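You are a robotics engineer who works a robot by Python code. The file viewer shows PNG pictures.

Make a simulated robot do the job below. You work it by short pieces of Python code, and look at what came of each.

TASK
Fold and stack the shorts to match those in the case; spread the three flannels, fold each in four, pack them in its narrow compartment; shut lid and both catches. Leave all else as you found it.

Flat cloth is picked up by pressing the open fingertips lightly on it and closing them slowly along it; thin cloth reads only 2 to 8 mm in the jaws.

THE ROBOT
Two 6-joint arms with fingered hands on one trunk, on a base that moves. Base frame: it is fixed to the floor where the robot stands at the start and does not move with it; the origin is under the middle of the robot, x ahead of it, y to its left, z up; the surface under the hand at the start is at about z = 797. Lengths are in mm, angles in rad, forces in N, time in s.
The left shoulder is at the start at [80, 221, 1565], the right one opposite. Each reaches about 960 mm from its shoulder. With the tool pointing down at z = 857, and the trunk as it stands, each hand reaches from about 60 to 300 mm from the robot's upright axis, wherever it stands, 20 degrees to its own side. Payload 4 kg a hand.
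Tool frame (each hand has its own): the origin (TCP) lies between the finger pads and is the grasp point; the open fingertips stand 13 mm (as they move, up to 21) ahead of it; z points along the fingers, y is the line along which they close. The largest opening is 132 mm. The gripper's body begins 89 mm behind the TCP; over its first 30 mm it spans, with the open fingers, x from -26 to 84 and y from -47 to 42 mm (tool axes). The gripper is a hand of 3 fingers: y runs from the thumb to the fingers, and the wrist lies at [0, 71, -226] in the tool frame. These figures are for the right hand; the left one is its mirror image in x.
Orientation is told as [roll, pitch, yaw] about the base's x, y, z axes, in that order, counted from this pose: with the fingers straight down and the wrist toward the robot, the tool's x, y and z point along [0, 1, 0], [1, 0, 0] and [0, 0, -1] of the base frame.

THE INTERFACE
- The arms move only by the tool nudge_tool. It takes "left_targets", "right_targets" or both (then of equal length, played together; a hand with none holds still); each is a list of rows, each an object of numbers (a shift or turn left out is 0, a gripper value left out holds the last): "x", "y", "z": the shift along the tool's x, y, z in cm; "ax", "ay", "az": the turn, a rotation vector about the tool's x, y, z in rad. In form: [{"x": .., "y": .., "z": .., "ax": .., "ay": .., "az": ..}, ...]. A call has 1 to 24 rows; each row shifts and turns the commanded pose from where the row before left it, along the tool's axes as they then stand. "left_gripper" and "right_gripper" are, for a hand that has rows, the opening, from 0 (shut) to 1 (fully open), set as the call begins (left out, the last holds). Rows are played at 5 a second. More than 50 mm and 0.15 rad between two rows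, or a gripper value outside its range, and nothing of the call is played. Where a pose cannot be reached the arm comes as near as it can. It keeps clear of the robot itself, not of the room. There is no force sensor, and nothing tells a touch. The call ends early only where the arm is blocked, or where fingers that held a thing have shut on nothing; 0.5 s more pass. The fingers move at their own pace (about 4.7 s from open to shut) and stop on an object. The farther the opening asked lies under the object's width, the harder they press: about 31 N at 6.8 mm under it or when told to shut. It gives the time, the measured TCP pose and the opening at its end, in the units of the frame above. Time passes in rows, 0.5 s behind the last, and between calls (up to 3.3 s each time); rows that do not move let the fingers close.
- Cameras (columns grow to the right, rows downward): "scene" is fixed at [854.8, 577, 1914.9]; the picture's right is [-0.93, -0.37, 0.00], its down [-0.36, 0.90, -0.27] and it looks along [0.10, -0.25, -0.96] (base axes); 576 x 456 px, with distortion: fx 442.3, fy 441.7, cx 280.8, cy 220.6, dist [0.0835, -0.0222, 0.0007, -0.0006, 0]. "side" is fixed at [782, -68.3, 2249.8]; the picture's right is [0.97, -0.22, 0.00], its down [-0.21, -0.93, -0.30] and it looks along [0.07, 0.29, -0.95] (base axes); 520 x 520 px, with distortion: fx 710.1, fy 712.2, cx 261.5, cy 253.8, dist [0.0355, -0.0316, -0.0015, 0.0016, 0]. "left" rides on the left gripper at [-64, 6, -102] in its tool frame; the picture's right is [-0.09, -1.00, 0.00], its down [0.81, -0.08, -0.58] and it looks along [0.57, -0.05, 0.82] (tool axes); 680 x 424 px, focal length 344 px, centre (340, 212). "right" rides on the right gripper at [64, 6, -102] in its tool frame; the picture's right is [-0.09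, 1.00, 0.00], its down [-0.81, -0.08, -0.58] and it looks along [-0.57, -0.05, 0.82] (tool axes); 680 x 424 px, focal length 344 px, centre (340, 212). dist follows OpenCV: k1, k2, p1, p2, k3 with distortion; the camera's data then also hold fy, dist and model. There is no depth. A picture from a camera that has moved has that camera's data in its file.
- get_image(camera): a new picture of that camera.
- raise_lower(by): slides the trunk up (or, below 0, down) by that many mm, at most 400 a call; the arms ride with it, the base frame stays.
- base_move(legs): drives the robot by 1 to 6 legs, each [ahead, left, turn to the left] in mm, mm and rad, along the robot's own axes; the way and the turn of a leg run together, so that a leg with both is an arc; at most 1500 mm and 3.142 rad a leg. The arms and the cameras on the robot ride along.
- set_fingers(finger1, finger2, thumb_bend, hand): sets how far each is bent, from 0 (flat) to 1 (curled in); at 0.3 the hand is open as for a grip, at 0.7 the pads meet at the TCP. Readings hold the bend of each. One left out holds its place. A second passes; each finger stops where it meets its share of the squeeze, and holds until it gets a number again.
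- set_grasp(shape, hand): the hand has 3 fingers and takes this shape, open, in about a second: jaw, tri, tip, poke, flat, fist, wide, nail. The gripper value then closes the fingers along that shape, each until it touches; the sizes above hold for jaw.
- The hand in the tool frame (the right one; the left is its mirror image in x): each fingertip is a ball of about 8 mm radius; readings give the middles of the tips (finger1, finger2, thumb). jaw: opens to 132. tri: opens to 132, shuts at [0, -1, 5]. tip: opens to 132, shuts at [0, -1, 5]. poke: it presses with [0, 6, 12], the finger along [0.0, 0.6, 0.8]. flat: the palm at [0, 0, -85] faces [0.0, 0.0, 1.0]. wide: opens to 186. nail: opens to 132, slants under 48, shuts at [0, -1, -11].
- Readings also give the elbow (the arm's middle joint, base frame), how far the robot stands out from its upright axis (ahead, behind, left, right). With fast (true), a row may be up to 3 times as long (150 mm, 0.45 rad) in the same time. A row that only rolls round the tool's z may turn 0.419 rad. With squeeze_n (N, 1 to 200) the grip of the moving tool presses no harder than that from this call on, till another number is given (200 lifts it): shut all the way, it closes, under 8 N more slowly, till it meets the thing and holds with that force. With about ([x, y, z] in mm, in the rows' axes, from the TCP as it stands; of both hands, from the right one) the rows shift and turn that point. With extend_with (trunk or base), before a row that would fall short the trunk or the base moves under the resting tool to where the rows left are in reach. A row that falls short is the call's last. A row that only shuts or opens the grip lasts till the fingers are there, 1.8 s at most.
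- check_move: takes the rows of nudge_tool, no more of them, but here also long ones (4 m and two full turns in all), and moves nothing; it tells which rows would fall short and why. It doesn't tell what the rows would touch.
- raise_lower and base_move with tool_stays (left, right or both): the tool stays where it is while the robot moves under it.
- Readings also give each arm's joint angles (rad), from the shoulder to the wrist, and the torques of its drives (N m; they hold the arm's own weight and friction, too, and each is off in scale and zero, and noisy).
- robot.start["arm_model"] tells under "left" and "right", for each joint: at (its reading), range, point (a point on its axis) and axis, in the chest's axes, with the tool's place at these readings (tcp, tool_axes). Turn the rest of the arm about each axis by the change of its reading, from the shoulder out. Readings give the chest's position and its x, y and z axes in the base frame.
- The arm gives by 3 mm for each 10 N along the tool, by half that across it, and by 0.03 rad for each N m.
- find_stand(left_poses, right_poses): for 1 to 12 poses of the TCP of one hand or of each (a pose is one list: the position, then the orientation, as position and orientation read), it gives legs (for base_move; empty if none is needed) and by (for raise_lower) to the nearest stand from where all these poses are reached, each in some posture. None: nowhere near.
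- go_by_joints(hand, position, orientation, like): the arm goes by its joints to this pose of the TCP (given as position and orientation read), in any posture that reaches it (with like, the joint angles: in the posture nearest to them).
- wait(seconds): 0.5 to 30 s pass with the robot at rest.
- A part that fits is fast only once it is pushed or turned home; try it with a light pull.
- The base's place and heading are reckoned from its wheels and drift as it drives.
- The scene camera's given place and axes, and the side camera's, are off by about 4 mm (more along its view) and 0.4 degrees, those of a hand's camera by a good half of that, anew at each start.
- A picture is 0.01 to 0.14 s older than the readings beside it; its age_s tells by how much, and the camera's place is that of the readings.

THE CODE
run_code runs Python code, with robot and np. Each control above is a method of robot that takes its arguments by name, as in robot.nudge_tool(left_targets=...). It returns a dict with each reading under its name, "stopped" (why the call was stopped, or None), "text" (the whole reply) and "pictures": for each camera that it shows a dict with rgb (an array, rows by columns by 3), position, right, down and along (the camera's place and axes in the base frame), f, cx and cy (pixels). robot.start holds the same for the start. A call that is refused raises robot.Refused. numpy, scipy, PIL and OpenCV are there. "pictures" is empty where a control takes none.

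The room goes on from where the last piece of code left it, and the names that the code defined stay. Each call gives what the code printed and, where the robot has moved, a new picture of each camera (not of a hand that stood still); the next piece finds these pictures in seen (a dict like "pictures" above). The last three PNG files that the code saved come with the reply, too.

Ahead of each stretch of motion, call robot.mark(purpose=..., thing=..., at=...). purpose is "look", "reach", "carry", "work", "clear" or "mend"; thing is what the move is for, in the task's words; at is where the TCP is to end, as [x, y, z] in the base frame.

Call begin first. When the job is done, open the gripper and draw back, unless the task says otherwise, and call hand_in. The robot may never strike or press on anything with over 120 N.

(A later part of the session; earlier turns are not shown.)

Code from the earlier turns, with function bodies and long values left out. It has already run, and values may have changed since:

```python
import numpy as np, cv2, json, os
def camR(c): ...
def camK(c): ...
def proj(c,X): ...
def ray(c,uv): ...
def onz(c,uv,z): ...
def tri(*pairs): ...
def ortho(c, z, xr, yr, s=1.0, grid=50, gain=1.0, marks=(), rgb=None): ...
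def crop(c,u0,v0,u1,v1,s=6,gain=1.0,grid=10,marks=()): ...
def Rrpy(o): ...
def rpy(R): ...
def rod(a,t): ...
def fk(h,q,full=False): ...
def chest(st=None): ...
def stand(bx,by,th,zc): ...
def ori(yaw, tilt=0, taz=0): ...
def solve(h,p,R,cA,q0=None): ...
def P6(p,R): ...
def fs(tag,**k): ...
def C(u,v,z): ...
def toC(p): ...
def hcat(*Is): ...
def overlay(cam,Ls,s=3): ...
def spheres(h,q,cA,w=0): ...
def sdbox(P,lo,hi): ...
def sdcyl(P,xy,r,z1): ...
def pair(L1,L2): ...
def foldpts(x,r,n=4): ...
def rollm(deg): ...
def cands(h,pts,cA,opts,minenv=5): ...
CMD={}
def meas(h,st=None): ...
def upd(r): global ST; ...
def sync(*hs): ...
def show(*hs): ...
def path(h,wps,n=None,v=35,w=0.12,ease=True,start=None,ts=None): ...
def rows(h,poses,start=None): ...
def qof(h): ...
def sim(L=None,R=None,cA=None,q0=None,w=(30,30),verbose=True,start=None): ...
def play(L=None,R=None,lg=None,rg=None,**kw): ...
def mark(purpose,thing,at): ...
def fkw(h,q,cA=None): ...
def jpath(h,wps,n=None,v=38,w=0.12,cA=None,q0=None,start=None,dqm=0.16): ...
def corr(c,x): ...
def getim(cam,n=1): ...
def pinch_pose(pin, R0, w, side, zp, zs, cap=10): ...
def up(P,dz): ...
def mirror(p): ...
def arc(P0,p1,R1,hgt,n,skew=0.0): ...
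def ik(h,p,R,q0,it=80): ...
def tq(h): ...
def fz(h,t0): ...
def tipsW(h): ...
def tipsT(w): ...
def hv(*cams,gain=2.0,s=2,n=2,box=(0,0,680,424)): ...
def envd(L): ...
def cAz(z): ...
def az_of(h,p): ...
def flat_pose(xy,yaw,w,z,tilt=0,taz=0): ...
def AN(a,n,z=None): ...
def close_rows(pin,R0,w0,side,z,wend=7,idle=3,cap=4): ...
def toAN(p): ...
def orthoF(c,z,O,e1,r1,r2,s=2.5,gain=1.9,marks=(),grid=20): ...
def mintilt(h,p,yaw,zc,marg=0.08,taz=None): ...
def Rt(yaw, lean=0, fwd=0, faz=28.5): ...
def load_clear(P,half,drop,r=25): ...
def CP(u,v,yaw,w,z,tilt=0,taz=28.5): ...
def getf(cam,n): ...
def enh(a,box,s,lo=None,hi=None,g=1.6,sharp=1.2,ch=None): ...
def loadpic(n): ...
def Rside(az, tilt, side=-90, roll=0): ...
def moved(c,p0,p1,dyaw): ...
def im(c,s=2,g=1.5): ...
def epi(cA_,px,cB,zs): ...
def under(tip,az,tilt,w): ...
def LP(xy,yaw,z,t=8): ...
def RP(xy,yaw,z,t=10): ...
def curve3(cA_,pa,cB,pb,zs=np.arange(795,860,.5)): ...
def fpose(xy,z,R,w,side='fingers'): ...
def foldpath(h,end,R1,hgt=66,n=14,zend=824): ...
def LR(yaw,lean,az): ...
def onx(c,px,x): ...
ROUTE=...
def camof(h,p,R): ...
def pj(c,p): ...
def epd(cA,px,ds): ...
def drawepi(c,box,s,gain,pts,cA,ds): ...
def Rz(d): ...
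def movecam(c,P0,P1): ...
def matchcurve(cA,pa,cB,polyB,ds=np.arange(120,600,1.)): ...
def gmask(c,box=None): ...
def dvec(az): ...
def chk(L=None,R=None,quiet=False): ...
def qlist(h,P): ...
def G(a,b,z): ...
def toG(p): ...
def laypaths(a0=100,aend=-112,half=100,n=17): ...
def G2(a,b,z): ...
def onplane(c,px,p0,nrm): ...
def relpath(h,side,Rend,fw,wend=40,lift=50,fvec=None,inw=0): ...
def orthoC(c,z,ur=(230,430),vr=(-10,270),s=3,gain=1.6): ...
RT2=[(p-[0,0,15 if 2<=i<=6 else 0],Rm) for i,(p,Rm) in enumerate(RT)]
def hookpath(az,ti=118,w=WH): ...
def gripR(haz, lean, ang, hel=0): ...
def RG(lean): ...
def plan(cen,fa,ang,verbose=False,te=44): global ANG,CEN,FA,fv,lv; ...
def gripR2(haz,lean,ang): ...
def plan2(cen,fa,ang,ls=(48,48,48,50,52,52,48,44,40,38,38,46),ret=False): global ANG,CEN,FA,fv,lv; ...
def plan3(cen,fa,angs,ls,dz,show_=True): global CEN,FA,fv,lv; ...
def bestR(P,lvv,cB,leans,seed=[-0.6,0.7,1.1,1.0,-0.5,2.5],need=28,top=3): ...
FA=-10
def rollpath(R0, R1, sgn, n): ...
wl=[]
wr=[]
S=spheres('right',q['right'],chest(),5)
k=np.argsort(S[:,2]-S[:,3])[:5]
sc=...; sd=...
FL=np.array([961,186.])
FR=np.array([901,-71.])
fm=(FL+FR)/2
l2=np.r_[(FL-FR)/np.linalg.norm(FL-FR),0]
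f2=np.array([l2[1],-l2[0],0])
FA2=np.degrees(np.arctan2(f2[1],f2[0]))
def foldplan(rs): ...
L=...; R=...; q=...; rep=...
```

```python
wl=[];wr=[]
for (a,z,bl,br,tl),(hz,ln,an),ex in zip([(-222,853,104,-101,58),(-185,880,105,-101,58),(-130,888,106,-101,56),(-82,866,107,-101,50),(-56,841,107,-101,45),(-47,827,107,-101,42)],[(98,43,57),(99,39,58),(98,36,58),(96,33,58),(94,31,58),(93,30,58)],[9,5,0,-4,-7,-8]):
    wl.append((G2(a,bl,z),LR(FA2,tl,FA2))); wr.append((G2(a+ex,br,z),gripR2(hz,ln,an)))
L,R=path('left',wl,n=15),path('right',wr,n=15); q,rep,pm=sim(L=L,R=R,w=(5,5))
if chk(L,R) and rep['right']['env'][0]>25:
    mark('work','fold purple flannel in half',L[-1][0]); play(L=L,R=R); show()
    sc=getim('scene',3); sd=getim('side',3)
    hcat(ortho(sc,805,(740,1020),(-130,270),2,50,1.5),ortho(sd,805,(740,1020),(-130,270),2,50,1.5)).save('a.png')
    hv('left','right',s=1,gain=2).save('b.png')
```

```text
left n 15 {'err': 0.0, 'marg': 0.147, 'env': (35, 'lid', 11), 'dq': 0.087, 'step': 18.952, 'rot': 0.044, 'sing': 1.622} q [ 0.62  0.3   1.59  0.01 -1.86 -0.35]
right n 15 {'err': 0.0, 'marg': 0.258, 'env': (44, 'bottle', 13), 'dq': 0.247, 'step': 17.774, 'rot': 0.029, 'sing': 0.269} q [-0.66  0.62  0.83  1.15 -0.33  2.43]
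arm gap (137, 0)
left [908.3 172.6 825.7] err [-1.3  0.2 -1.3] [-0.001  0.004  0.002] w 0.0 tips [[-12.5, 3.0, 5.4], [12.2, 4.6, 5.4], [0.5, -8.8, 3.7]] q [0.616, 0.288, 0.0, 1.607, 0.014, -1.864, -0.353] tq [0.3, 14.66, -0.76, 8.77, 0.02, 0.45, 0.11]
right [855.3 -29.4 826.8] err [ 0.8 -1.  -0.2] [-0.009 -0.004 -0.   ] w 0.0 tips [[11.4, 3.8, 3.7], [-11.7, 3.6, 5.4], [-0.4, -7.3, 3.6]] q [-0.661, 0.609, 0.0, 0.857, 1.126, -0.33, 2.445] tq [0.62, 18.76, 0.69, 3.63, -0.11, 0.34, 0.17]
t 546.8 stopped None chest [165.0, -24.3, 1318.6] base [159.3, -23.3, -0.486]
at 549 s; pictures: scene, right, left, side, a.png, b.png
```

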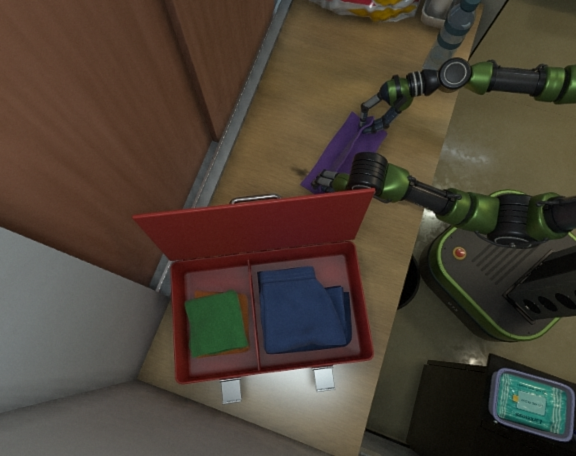

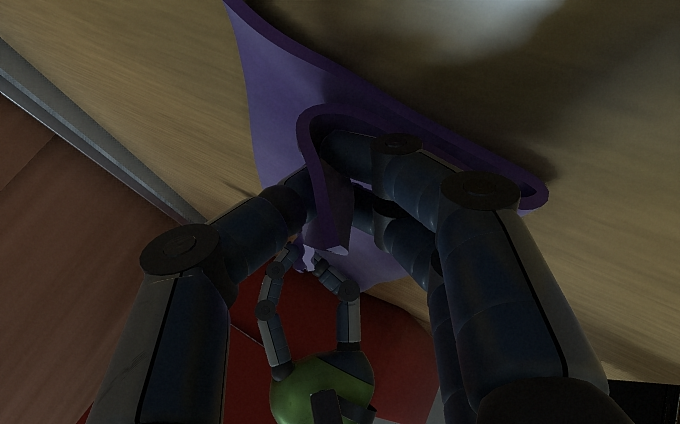

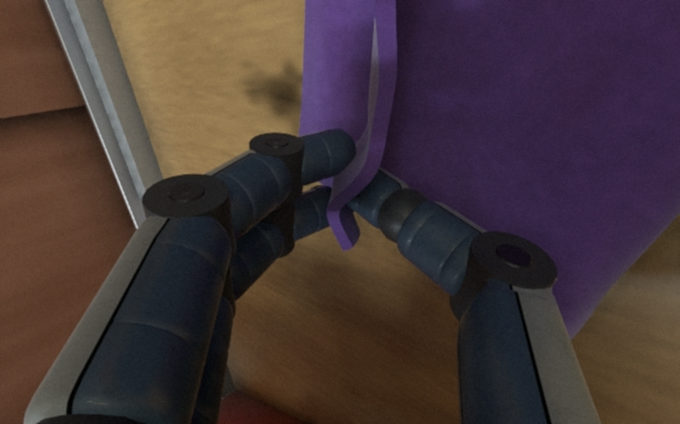

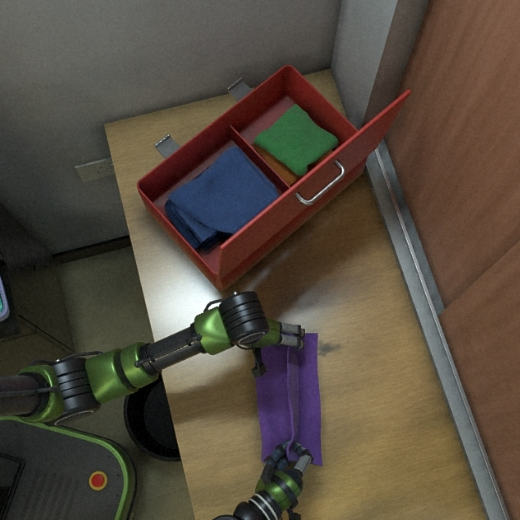

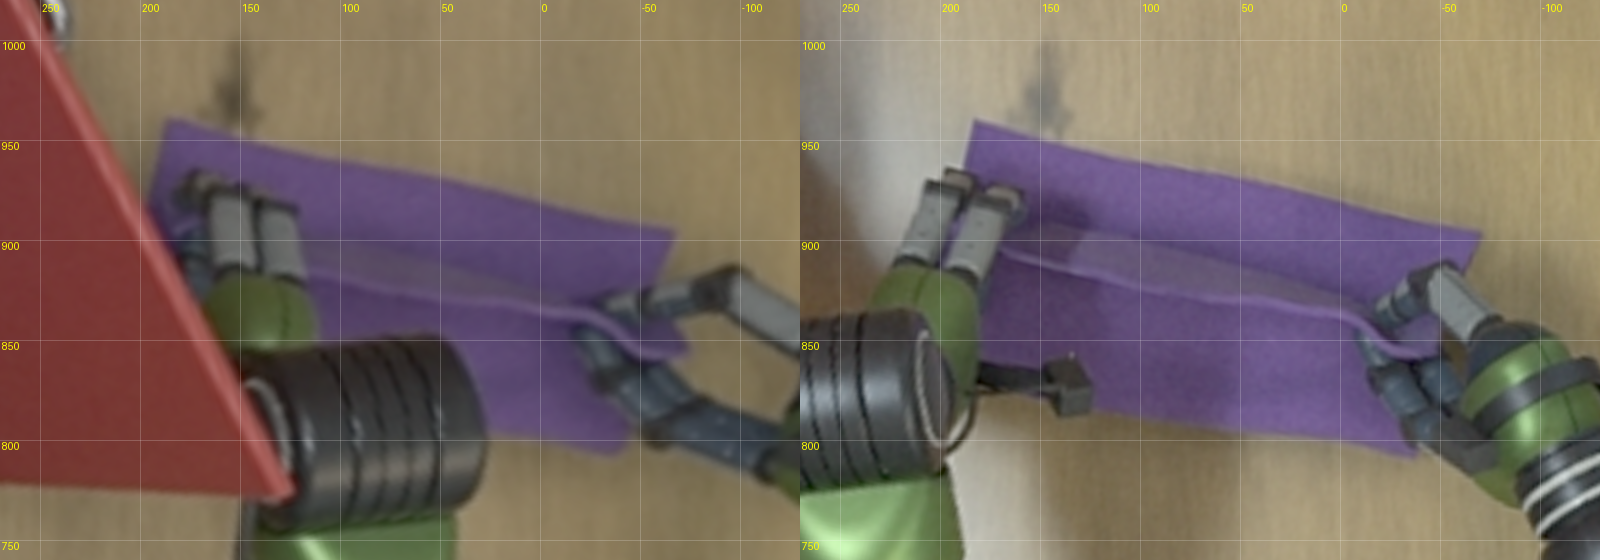

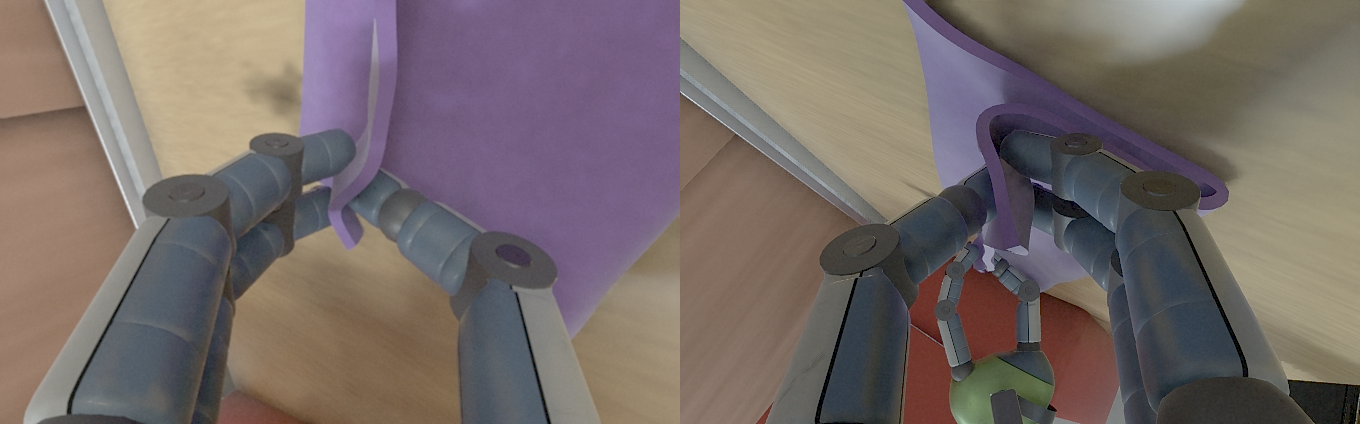

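```python
L=relpath('left','thumb',LR(FA2,46,FA2),24,fvec=f2,lift=55); R=relpath('right','fingers',gripR2(92,36,58),26,fvec=f2,lift=58)
q,rep,pm=sim(L=L,R=R,w=(40,40)); print([p.round().tolist() for p,_ in R])
if chk(L,R) and rep['right']['env'][0]>20 and rep['left']['env'][0]>20:
    mark('clear','purple flannel',L[-1][0]); play(L=[CMD['left']]+L,R=[CMD['right']]+R,lg=40,rg=40); show()
    sc=getim('scene',3); sd=getim('side',3)
    hcat(ortho(sc,805,(740,1020),(-130,270),2,50,1.5),ortho(sd,805,(740,1020),(-130,270),2,50,1.5)).save('a.png')
    hv('left','right',s=1,gain=2).save('b.png')
```

```text
left n 10 {'err': 0.0, 'marg': 0.075, 'env': (45, 'lid', 0), 'dq': 0.06, 'step': 23.0, 'rot': 0.014, 'sing': 1.817} q [ 0.6   0.4   1.63  0.04 -1.93 -0.33]
right n 10 {'err': 0.0, 'marg': 0.557, 'env': (36, 'bottle', 9), 'dq': 0.289, 'step': 26.0, 'rot': 0.021, 'sing': 0.293} q [-0.65  0.69  0.87  1.13 -0.33  2.44]
arm gap (139, 9)
[[856.0, -28.0, 828.0], [859.0, -28.0, 831.0], [862.0, -28.0, 833.0], [867.0, -28.0, 835.0], [873.0, -29.0, 838.0], [882.0, -31.0, 840.0], [889.0, -33.0, 842.0], [894.0, -34.0, 851.0], [897.0, -34.0, 871.0], [897.0, -34.0, 897.0]]
left [946.7 164.4 894.4] err [-0.8  0.9 -1.6] [0.002 0.007 0.007] w 40.7 tips [[-11.6, 27.6, 4.8], [12.1, 28.4, 4.7], [0.0, -29.4, 3.9]] q [0.599, 0.394, 0.0, 1.637, 0.035, -1.936, -0.319] tq [0.16, 16.71, -0.65, 8.28, 0.37, 0.37, -0.09]
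right [897.7 -35.6 896.7] err [ 1.  -1.1 -0. ] [-0.003  0.001 -0.002] w 40.7 tips [[11.9, 27.6, 5.4], [-11.5, 28.4, 5.4], [0.1, -29.9, 4.7]] q [-0.648, 0.684, 0.0, 0.881, 1.112, -0.326, 2.452] tq [0.21, 20.14, -0.21, 4.82, 0.07, 0.11, 0.15]
t 556.4 stopped None chest [165.3, -24.3, 1318.5] base [159.4, -23.3, -0.486]
at 556 s; pictures: scene, right, left, side, a.png, b.png
```

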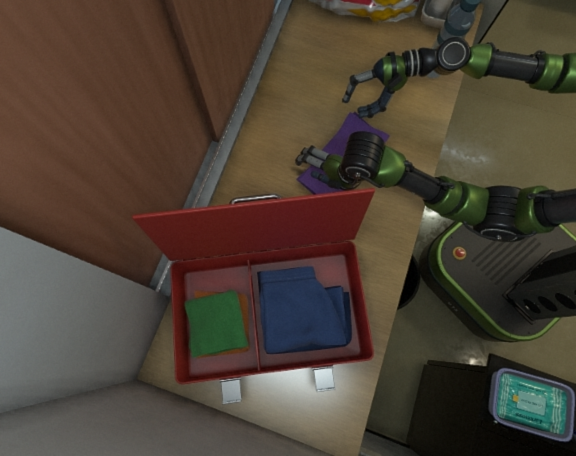

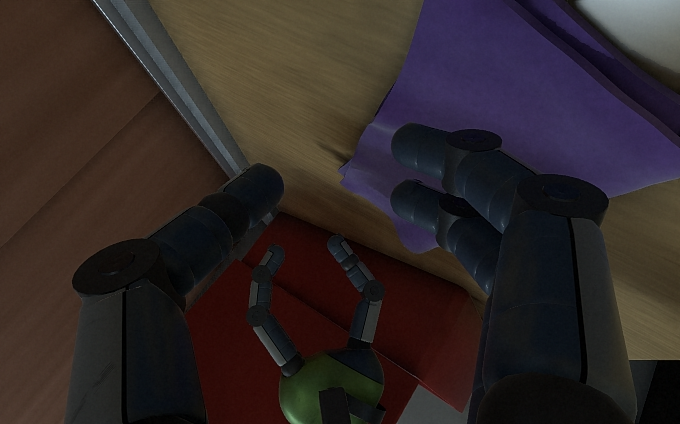

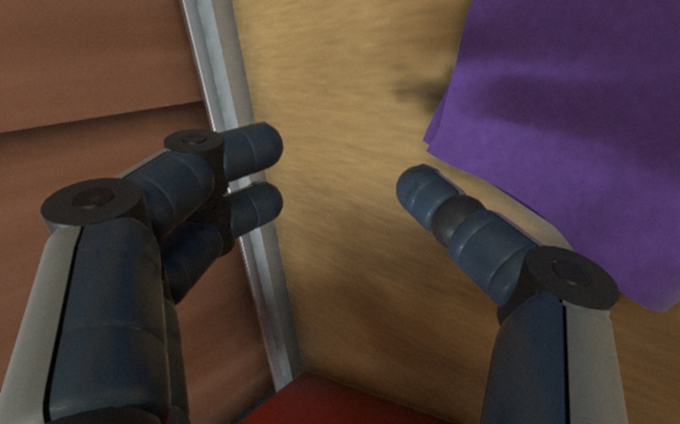

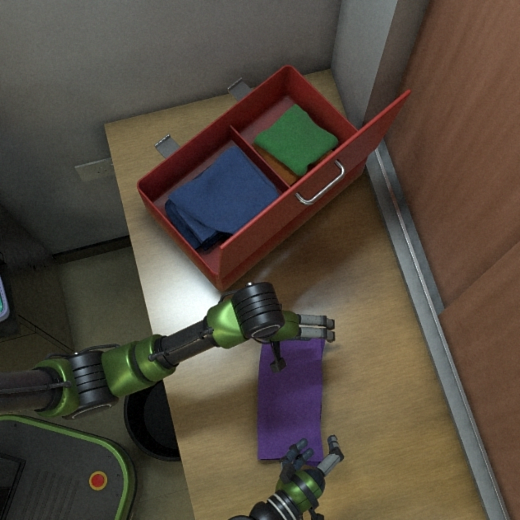

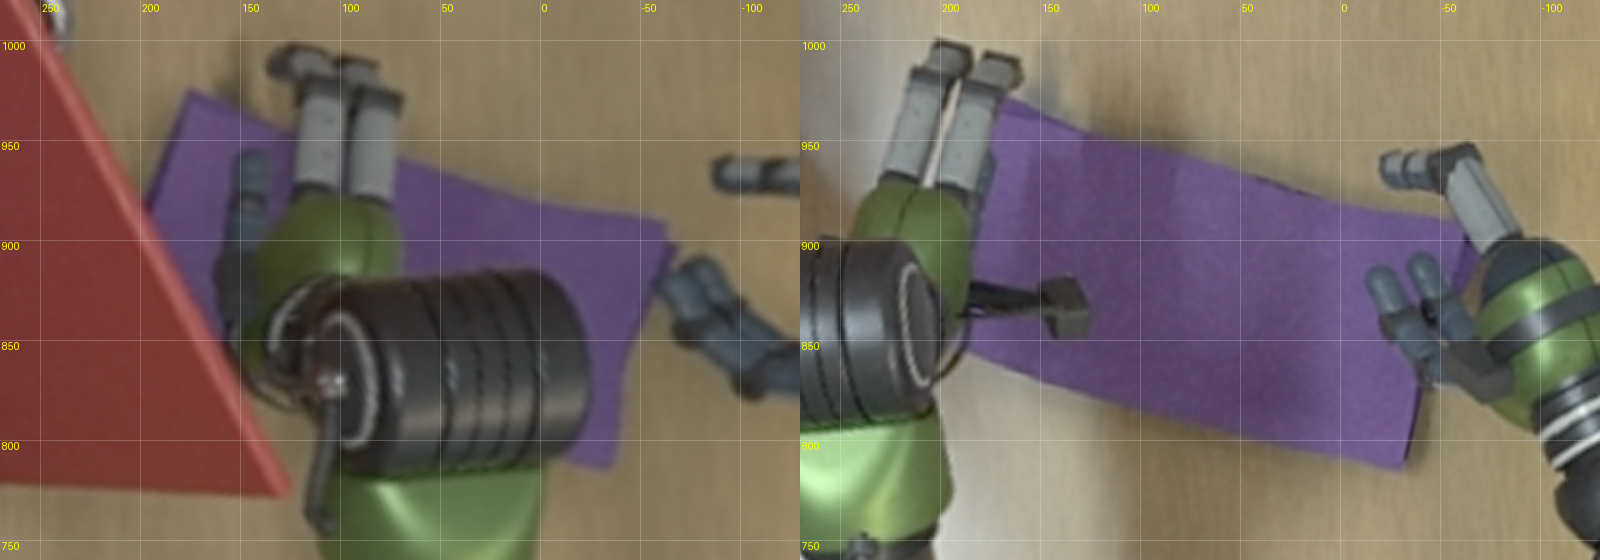

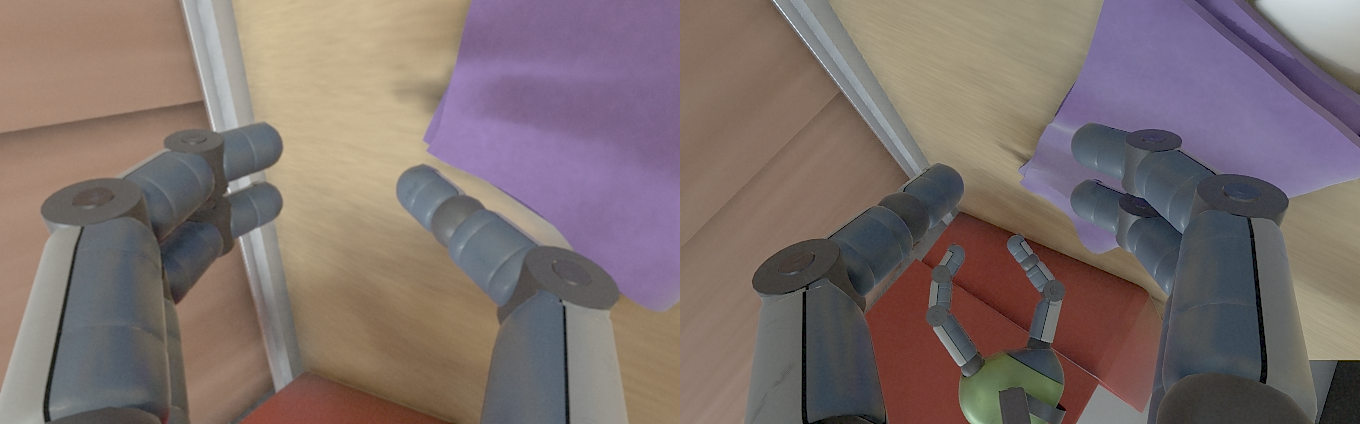

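```python
lc=getim('left',2); rc=getim('right',2)
NL=onz(lc,(668,310),808)[:2]; FLn=onz(lc,(427,149),805)[:2]; FRn=np.array([905,-65.]); NR=np.array([785,-35.]); print(NL,FLn)
mf=(FLn+FRn)/2; mn=(NL+NR)/2; print('far mid',mf,'near mid',mn,'dir',np.degrees(np.arctan2(*(mf-mn)[::-1])))
# the strip bows a little: take its real edges at the middle
print('edge far',onz(sd,proj(sd,np.array([933,52,805.])),805).round())
SY=74.5; ls=dvec(SY); WP=46
SC=np.r_[(mf+mn)/2,0]-dvec(SY-90)*11; print(SC)
pin=SC-ls*(9+WP/2-0.3)
Pp=pinch_pose(pin,ori(SY),WP,'thumb',798.5,798.5,4)
L=jpath('left',[(np.array([897,108,878.]),LR(42,28,-15)),(Pp[0]+[0,0,32],Pp[1])],n=15)
RW=(np.array([585,-170,1080.]),ori(-50,82,5))
R=jpath('right',[(np.array([790,-45,990.]),ori(-115,62,28)),(np.array([670,-85,1060.]),ori(-80,75,15)),RW],n=16)
q,rep,pm=sim(L=L,R=R,w=(46,40)); print(chk(L,R))
T=Pp[0]+tipsT(WP)@Pp[1].T; T[:,2]=805
ortho(sd,805,(740,1020),(-130,270),3,50,1.5,marks=T).save('a.png')
```

```text
[854.00318401 220.30194461] [967.54132428 174.02089517]
far mid [936.27066214  54.51044759] near mid [819.501592    92.65097231] dir -18.088698961033728
edge far [933.  52. 805.]
[867.28619209  76.52033208   0.        ]
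jpath: unreachable left [897. 108. 878.] 0.0870456920180835
left n 15 {'err': 0.001, 'marg': 0.0, 'env': (50, 'lid', 0), 'dq': 0.149, 'step': 14.12, 'rot': 0.137, 'sing': 1.939} q [ 0.5   0.49  1.39  0.71 -1.98  1.55]
right n 16 {'err': 0.0, 'marg': 0.048, 'env': (34, 'bottle', 1), 'dq': 0.197, 'step': 36.954, 'rot': 0.186, 'sing': 0.357} q [-0.53 -0.18  2.52  0.6  -1.41  0.69]
arm gap (89, 4)
True
at 556 s; pictures: scene, side, a.png
```

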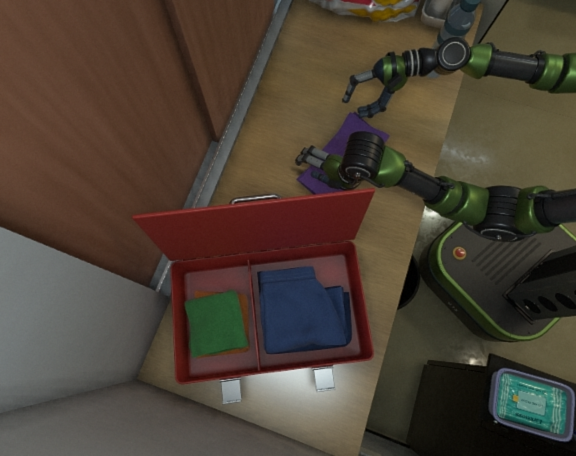

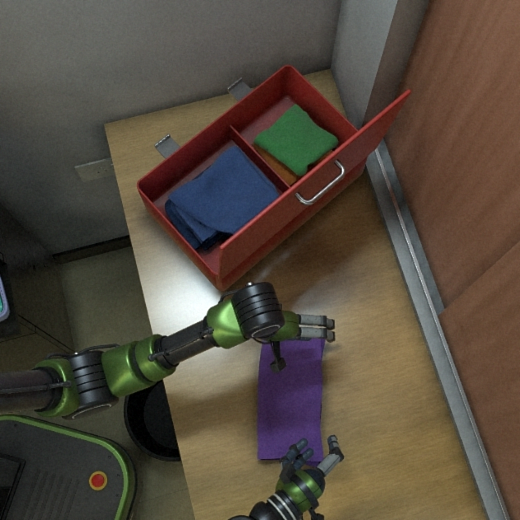

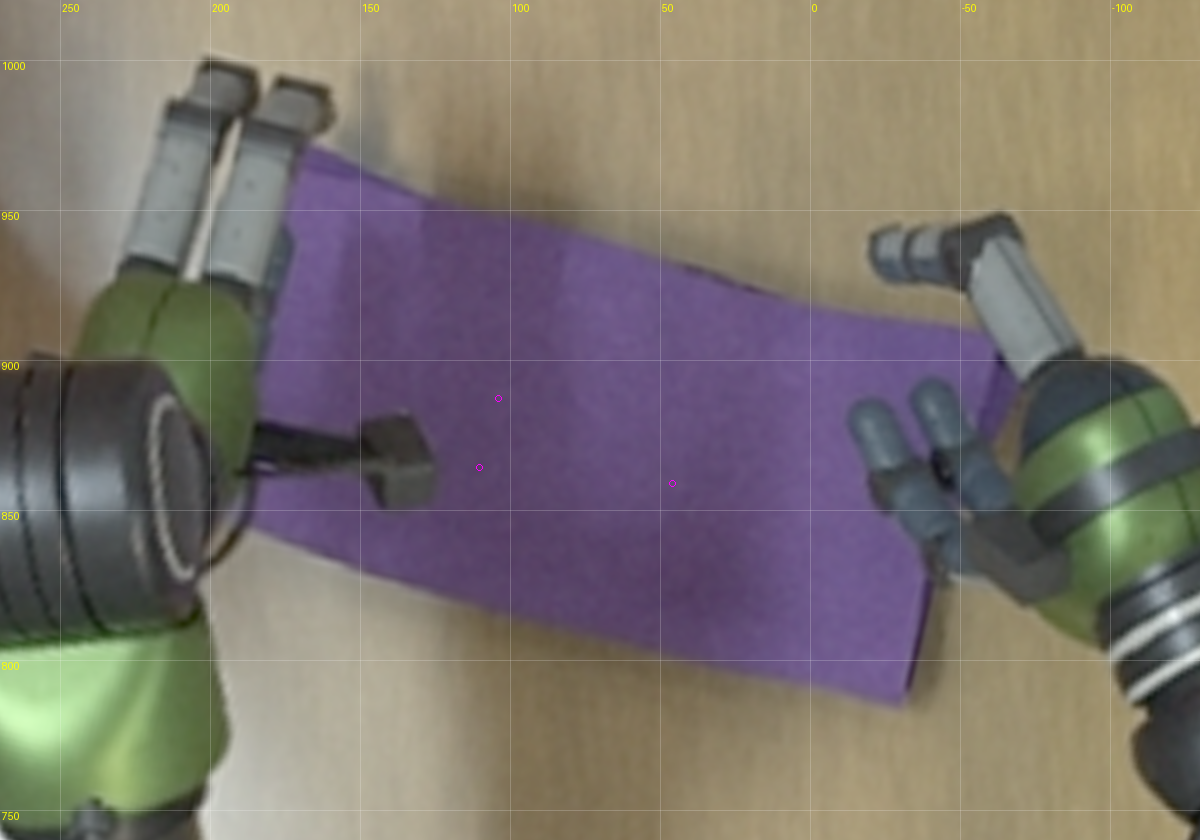

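```python
SC=np.array([868.5,75,0]); SY=74.; ls=dvec(SY); pin=SC-ls*(9+WP/2-0.3)
Pp=pinch_pose(pin,ori(SY),WP,'thumb',798.5,798.5,4)
L=jpath('left',[(np.array([900,112,872.]),LR(40,36,-15)),(Pp[0]+[4,4,34],LR(70,7,-16)),(Pp[0]+[0,0,14],Pp[1])],n=17)+[up(Pp,5),up(Pp,1),Pp]
RW=(np.array([600,-165,1070.]),ori(-60,80,8))
R=jpath('right',[(np.array([790,-55,990.]),ori(-118,62,26)),(np.array([680,-95,1055.]),ori(-88,74,15)),RW],n=20)
q,rep,pm=sim(L=L,R=R,w=(46,40))
if chk(L,R) and rep['left']['rot']<.15 and rep['right']['rot']<.15 and pm[0]>25 and rep['right']['env'][0]>22:
    mark('reach','purple flannel middle',Pp[0]); r=play(L=L,R=R,lg=WP); show()
    if np.linalg.norm(meas('left')[0]-Pp[0])<8:
        rowsC=close_rows(pin,ori(SY),WP,'thumb',798.5,wend=12,idle=3)
        mark('work','purple flannel middle',rowsC[-1][0]); play(L=rowsC,lg=0); show('left')
        hv('left',s=2,gain=1.8).save('a.png')
```

```text
left n 20 {'err': 0.0, 'marg': 0.031, 'env': (45, 'lid', 3), 'dq': 0.131, 'step': 13.228, 'rot': 0.121, 'sing': 1.919} q [ 0.49  0.48  1.31  0.68 -1.92  1.48]
right n 20 {'err': 0.0, 'marg': 0.128, 'env': (35, 'bottle', 1), 'dq': 0.148, 'step': 28.28, 'rot': 0.132, 'sing': 0.345} q [-0.47 -0.16  2.44  0.8  -1.34  0.76]
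arm gap (89, 5)
left [867.8  75.2 815.6] err [-0.7  0.   4.4] [-0.004  0.003  0.004] w 45.7 tips [[-12.1, 31.4, 4.9], [11.7, 30.6, 5.6], [-0.2, -31.8, 4.0]] q [0.496, 0.483, 0.0, 1.311, 0.689, -1.923, 1.492] tq [-0.6, 13.42, -0.7, 5.69, 0.4, 0.6, -0.19]
right [ 600.4 -164.1 1069.7] err [ 0.4  0.9 -0.3] [-0.002  0.     0.003] w 40.7 tips [[11.9, 27.6, 5.4], [-11.5, 28.4, 5.4], [0.1, -29.9, 4.7]] q [-0.478, -0.154, 0.0, 2.431, 0.796, -1.342, 0.757] tq [-0.09, 6.24, 0.55, 2.11, 0.35, 1.06, 0.06]
t 561.7 stopped None chest [162.0, -24.9, 1318.6] base [159.3, -23.3, -0.486]
left [863.8  58.5 814.8] err [-0.  -0.2  3.6] [-0.002  0.003  0.006] w 11.5 tips [[-11.4, 8.2, 4.8], [12.2, 7.2, 4.3], [1.3, -13.6, 2.1]] q [0.452, 0.466, 0.0, 1.346, 0.661, -1.906, 1.525] tq [-0.61, 13.22, -0.79, 5.58, 0.36, 0.2, -0.08]
t 564.3 stopped None chest [162.7, -25.2, 1318.5] base [159.3, -23.3, -0.486]
at 564 s; pictures: scene, right, left, side, a.png
```

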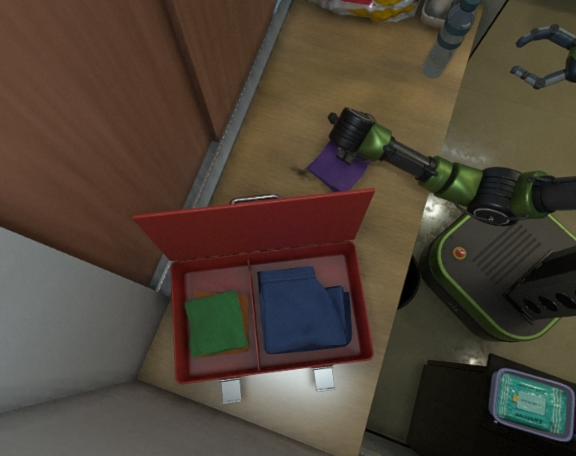

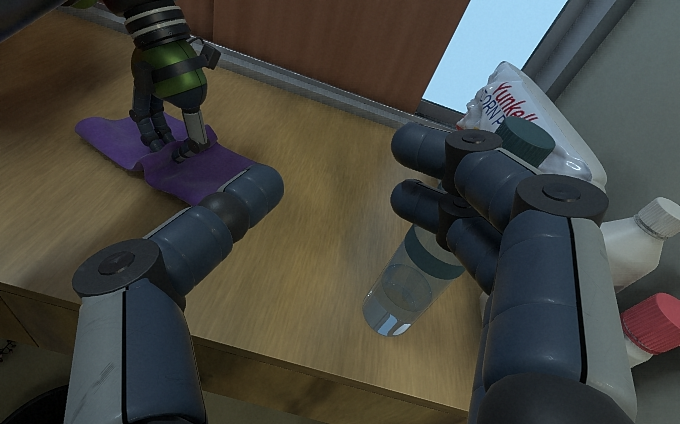

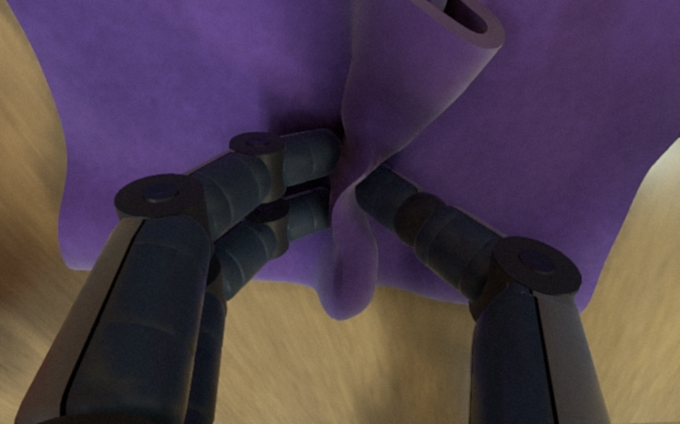

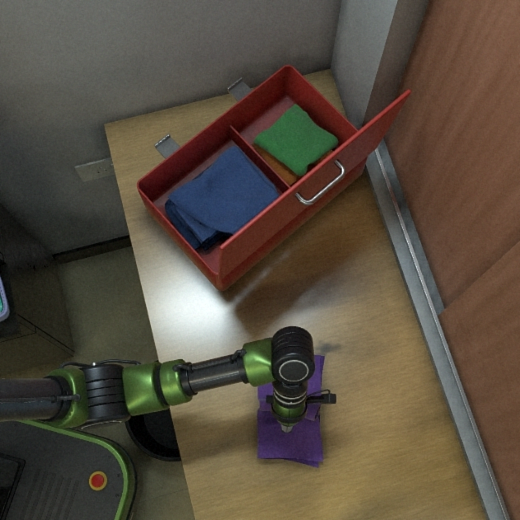

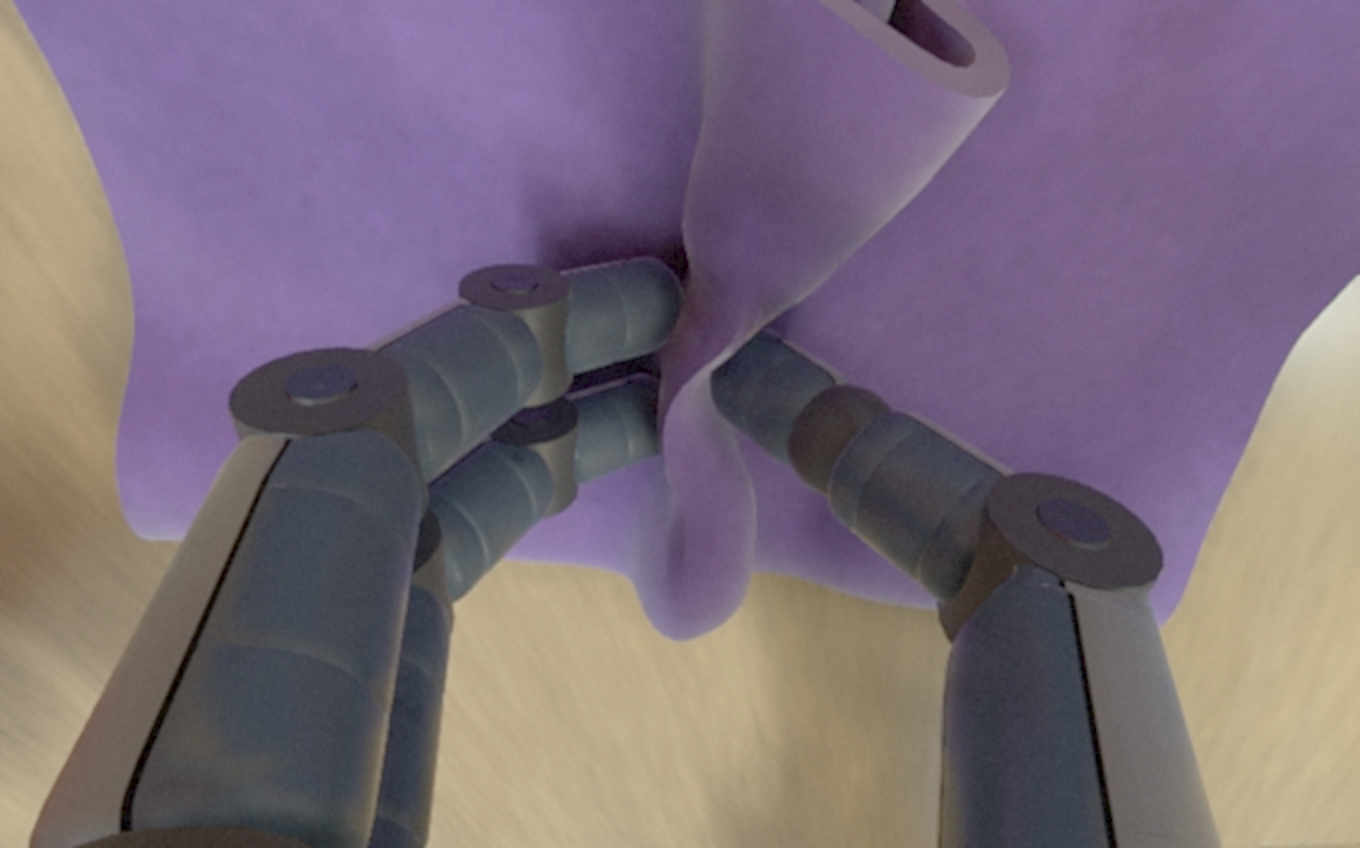

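```python
import inspect
r=robot.wait(seconds=0.5); upd(r); sync()
print(r['text'][:3000])
print(ROUTE); print(RT2)
```

```text
time_s: 564.9
left_position: [863.7, 58.5, 814.7]
left_orientation: [0.002, -0.058, 1.297]
left_width: 11.5
left_shape: jaw
left_bend: [0.71, 0.71, 0.65]
left_fingertips: [[-11.4, 8.2, 4.8], [12.2, 5.3, 3.9], [1.3, -13.6, 2.1]]
left_joint angles: [0.452, 0.466, 0.0, 1.344, 0.661, -1.906, 1.525]
left_joint torques: [-0.08, 13.49, -1.19, 5.95, 0.25, 0.07, -0.02]
left_elbow: [537.0, 126.0, 1001.0]
right_position: [600.4, -164.9, 1070.3]
right_orientation: [1.382, -0.38, -1.358]
right_width: 40.7
right_shape: jaw
right_bend: [0.58, 0.58, 0.57]
right_fingertips: [[11.9, 27.6, 5.4], [-11.5, 28.4, 5.4], [0.1, -29.9, 4.7]]
right_joint angles: [-0.476, -0.154, 0.0, 2.433, 0.796, -1.344, 0.757]
right_joint torques: [-0.09, 5.78, 0.24, 2.72, 0.32, 0.89, 0.0]
right_elbow: [108.0, -257.0, 942.0]
trunk travel left (down, up): [-571.0, 269.0]
robot x, y, heading: [159.4, -23.3, -0.486]
stands out: [670.0, 290.0, 520.0, 320.0]
chest position: [162.7, -25.2, 1318.6]
chest axes: [[0.8837, -0.4681, -0.0013], [0.4681, 0.8837, -0.0003], [0.0013, -0.0003, 1.0]]
[((835, 50, 1000), array([[-0.72605508, -0.63698946,  0.25901439],
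       [-0.67535077,  0.73144641, -0.09427353],
       [-0.1294039 , -0.24337334, -0.9612617 ]])), (array([ 735.89767089,  218.00100431, 1010.        ]), array([[-0.18566337, -0.92308106,  0.33682409],
       [-0.97422462,  0.21762141,  0.05939117],
       [-0.128123  , -0.31711555, -0.93969262]])), (array([ 706.55152299,  293.09297195, 1030.        ]), array([[ 0.02094651, -0.94815556,  0.31711555],
       [-0.99153706,  0.02094651,  0.128123  ],
       [-0.128123  , -0.31711555, -0.93969262]])), (array([ 691.01671427,  369.98685803, 1072.        ]), array([[ 0.17162436, -0.94811732,  0.26761657],
       [-0.97891845, -0.13358813,  0.1545085 ],
       [-0.11074179, -0.28849222, -0.95105652]])), (array([ 722.68023326,  426.97301043, 1087.        ]), array([[ 0.25085142, -0.94281349,  0.219491  ],
       [-0.96471594, -0.22474909,  0.1371532 ],
       [-0.07997948, -0.24615154, -0.96592583]])), (array([ 854.53937015,  498.47942986, 1062.        ]), array([[ 0.29900981, -0.92755197,  0.22414387],
       [-0.95247225, -0.27577128,  0.12940952],
       [-0.05822162, -0.25218553, -0.96592583]])), (array([ 968.81728878,  560.45166003, 1030.        ]), array([[ 0.32067862, -0.88813599,  0.32921068],
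       [-0.94472477, -0.27485394,  0.17874682],
       [-0.06826663, -0.36833377, -0.92718385]])), (array([1017.16563897,  586.67068049,  982.        ]), array([[ 0.32909686, -0.84271525,  0.42605899],
       [-0.94015404, -0.25019249,  0.23133116],
       [-0.08834954, -0.47669144, -0.87461971]]))]
[(array([ 835.,   50., 1000.]), array([[-0.72605508, -0.63698946,  0.25901439],
       [-0.67535077,  0.73144641, -0.09427353],
       [-0.1294039 , -0.24337334, -0.9612617 ]])), (array([ 735.89767089,  218.00100431, 1010.        ]), array([[-0.18566337, -0.92308106,  0.33682409],
       [-0.97422462,  0.21762141,  0.05939117],
       [-0.128123  , -0.31711555, -0.93969262]])), (array([ 706.55152299,  293.09297195, 1015.        ]), array([[ 0.02094651, -0.94815556,  0.31711555],
       [-0.99153706,  0.02094651,  0.128123  ],
       [-0.128123  , -0.31711555, -0.93969262]])), (array([ 691.01671427,  369.98685803, 1057.        ]), array([[ 0.17162436, -0.94811732,  0.26761657],
       [-0.97891845, -0.13358813,  0.1545085 ],
       [-0.11074179, -0.28849222, -0.95105652]])), (array([ 722.68023326,  426.97301043, 1072.        ]), array([[ 0.25085142, -0.94281349,  0.219491  ],
       [-0.96471594, -0.22474909,  0.1371532 ],
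       [-0.07997948, -0.24615154, -0.96592583]])), (array([ 854.53937015,  498.47942986, 1047.        ]), array([[ 0.29900981, -0.92755197,  0.22414387],
       [-0.95247225, -0.27577128,  0.12940952],
       [-0.05822162, -0.25218553, -0.96592583]])), (array([ 968.81728878,  560.45166003, 1015.        ]), array([[ 0.32067862, -0.88813599,  0.32921068],
       [-0.94472477, -0.27485394,  0.17874682],
       [-0.06826663, -0.36833377, -0.92718385]])), (array([1020.60752461,  590.81234963,  985.        ]), array([[ 0.40129202, -0.81082578,  0.42605899],
       [-0.91477076, -0.33118025,  0.23133116],
       [-0.04646694, -0.48257765, -0.87461971]]))]
at 565 s; pictures: scene, side
```

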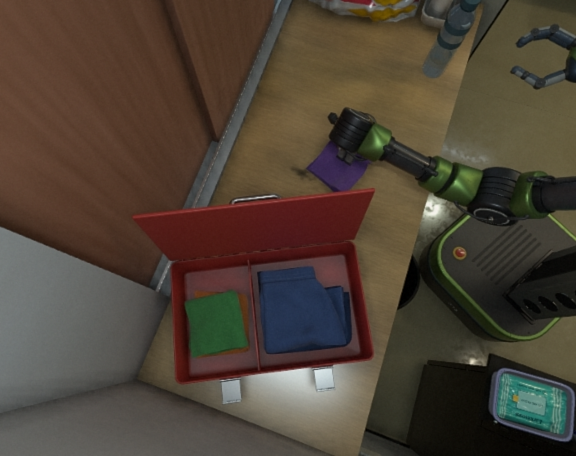

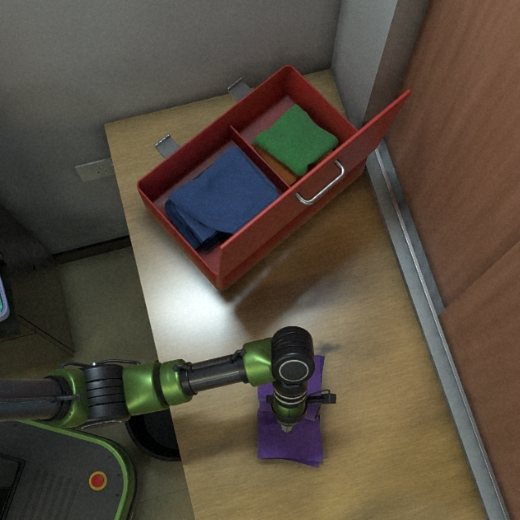

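```python
a=hv('left',s=2); a.save('a.png')
p0,R0=CMD['left'][0].copy(),CMD['left'][1].copy()
print(p0)
for l1 in (2,4,6):
    L=path('left',[(p0+[0,0,60],LR(80,l1,-12)),((862,60,940),LR(97,8,-15)),ROUTE[0]],n=12)
    print(l1); 
    q,rep,pm=sim(L=L)
    print(chk(L=L))
```

```text
[863.7  58.5 814.7]
2
left n 12 {'err': 0.0, 'marg': 0.059, 'env': (87, 'lid', 6), 'dq': 0.112, 'step': 28.799, 'rot': 0.112, 'sing': 1.596} q [ 0.46  0.28  2.13  0.56 -1.6   2.54]
arm gap (193, 0)
True
4
left n 12 {'err': 0.0, 'marg': 0.072, 'env': (87, 'lid', 6), 'dq': 0.12, 'step': 28.967, 'rot': 0.111, 'sing': 1.596} q [ 0.46  0.28  2.13  0.56 -1.6   2.54]
arm gap (194, 0)
True
6
left n 12 {'err': 0.0, 'marg': 0.083, 'env': (86, 'lid', 6), 'dq': 0.129, 'step': 29.069, 'rot': 0.111, 'sing': 1.596} q [ 0.46  0.28  2.13  0.56 -1.6   2.54]
arm gap (194, 0)
True
at 565 s; pictures: scene, side, a.png
```

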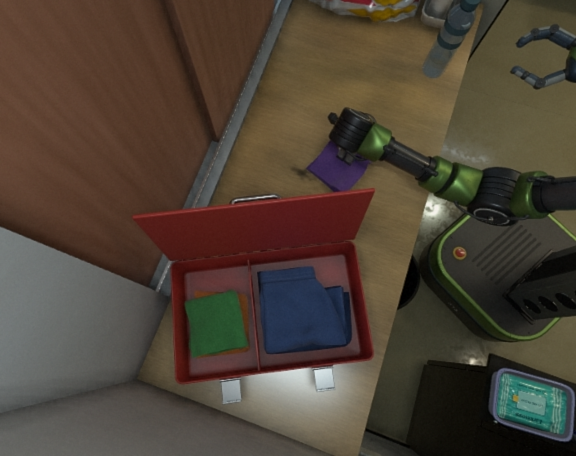

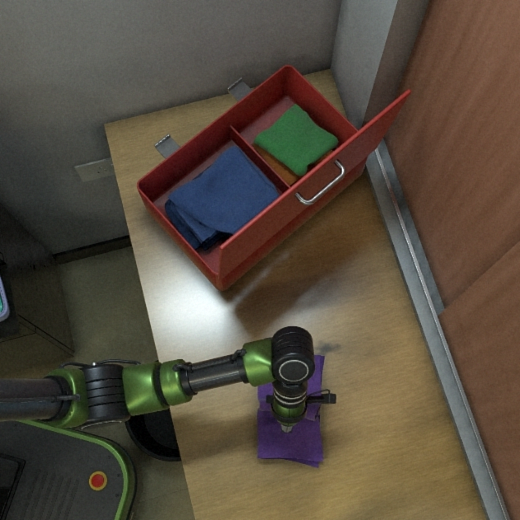

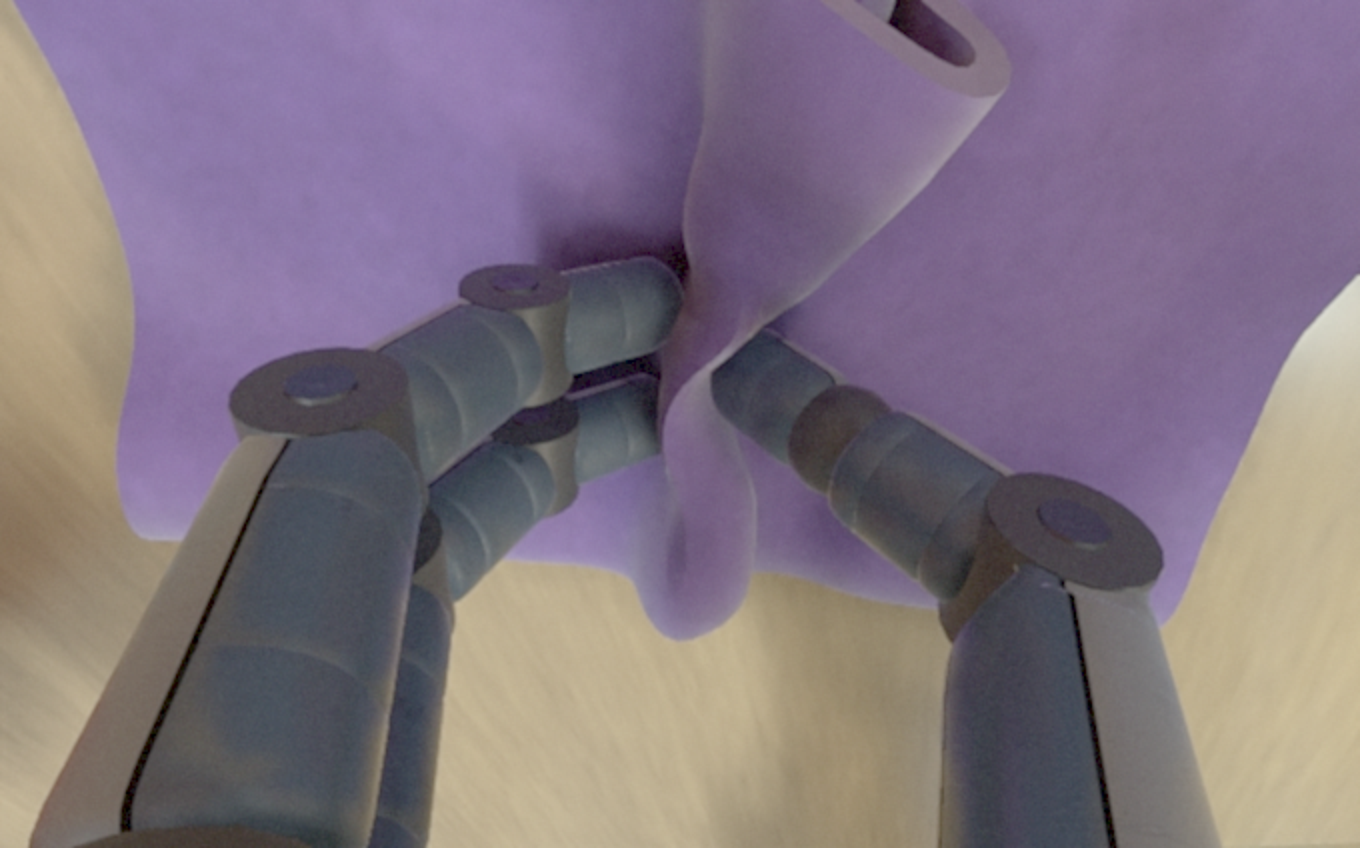

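```python
L=path('left',[(p0+[0,0,60],LR(80,4,-12)),((862,60,940),LR(97,8,-15)),ROUTE[0]],n=12)
assert chk(L=L)
mark('work','purple flannel (second fold)',ROUTE[0][0])
r=play(L=L)
show('left')
a=hv('left',s=2); a.save('a.png')
s=getim('scene',2); d=getim('side',2)
hcat(crop(s,260,80,420,220,s=5,gain=1.5,grid=0),crop(d,200,320,360,480,s=5,gain=1.5,grid=0)).save('b.png')
```

```text
left [834.5  50.3 996.1] err [-0.5  0.3 -3.9] [ 0.003 -0.003 -0.005] w 11.2 tips [[-12.1, 6.8, 4.3], [12.2, 5.3, 3.9], [-0.1, -13.8, 3.3]] q [0.463, 0.271, 0.0, 2.138, 0.559, -1.587, 2.527] tq [-0.58, 13.16, -0.94, 8.15, 0.49, 1.07, 0.03]
t 567.7 stopped None chest [163.2, -25.0, 1318.6] base [159.4, -23.3, -0.486]
at 569 s; pictures: scene, left, side, a.png, b.png
```

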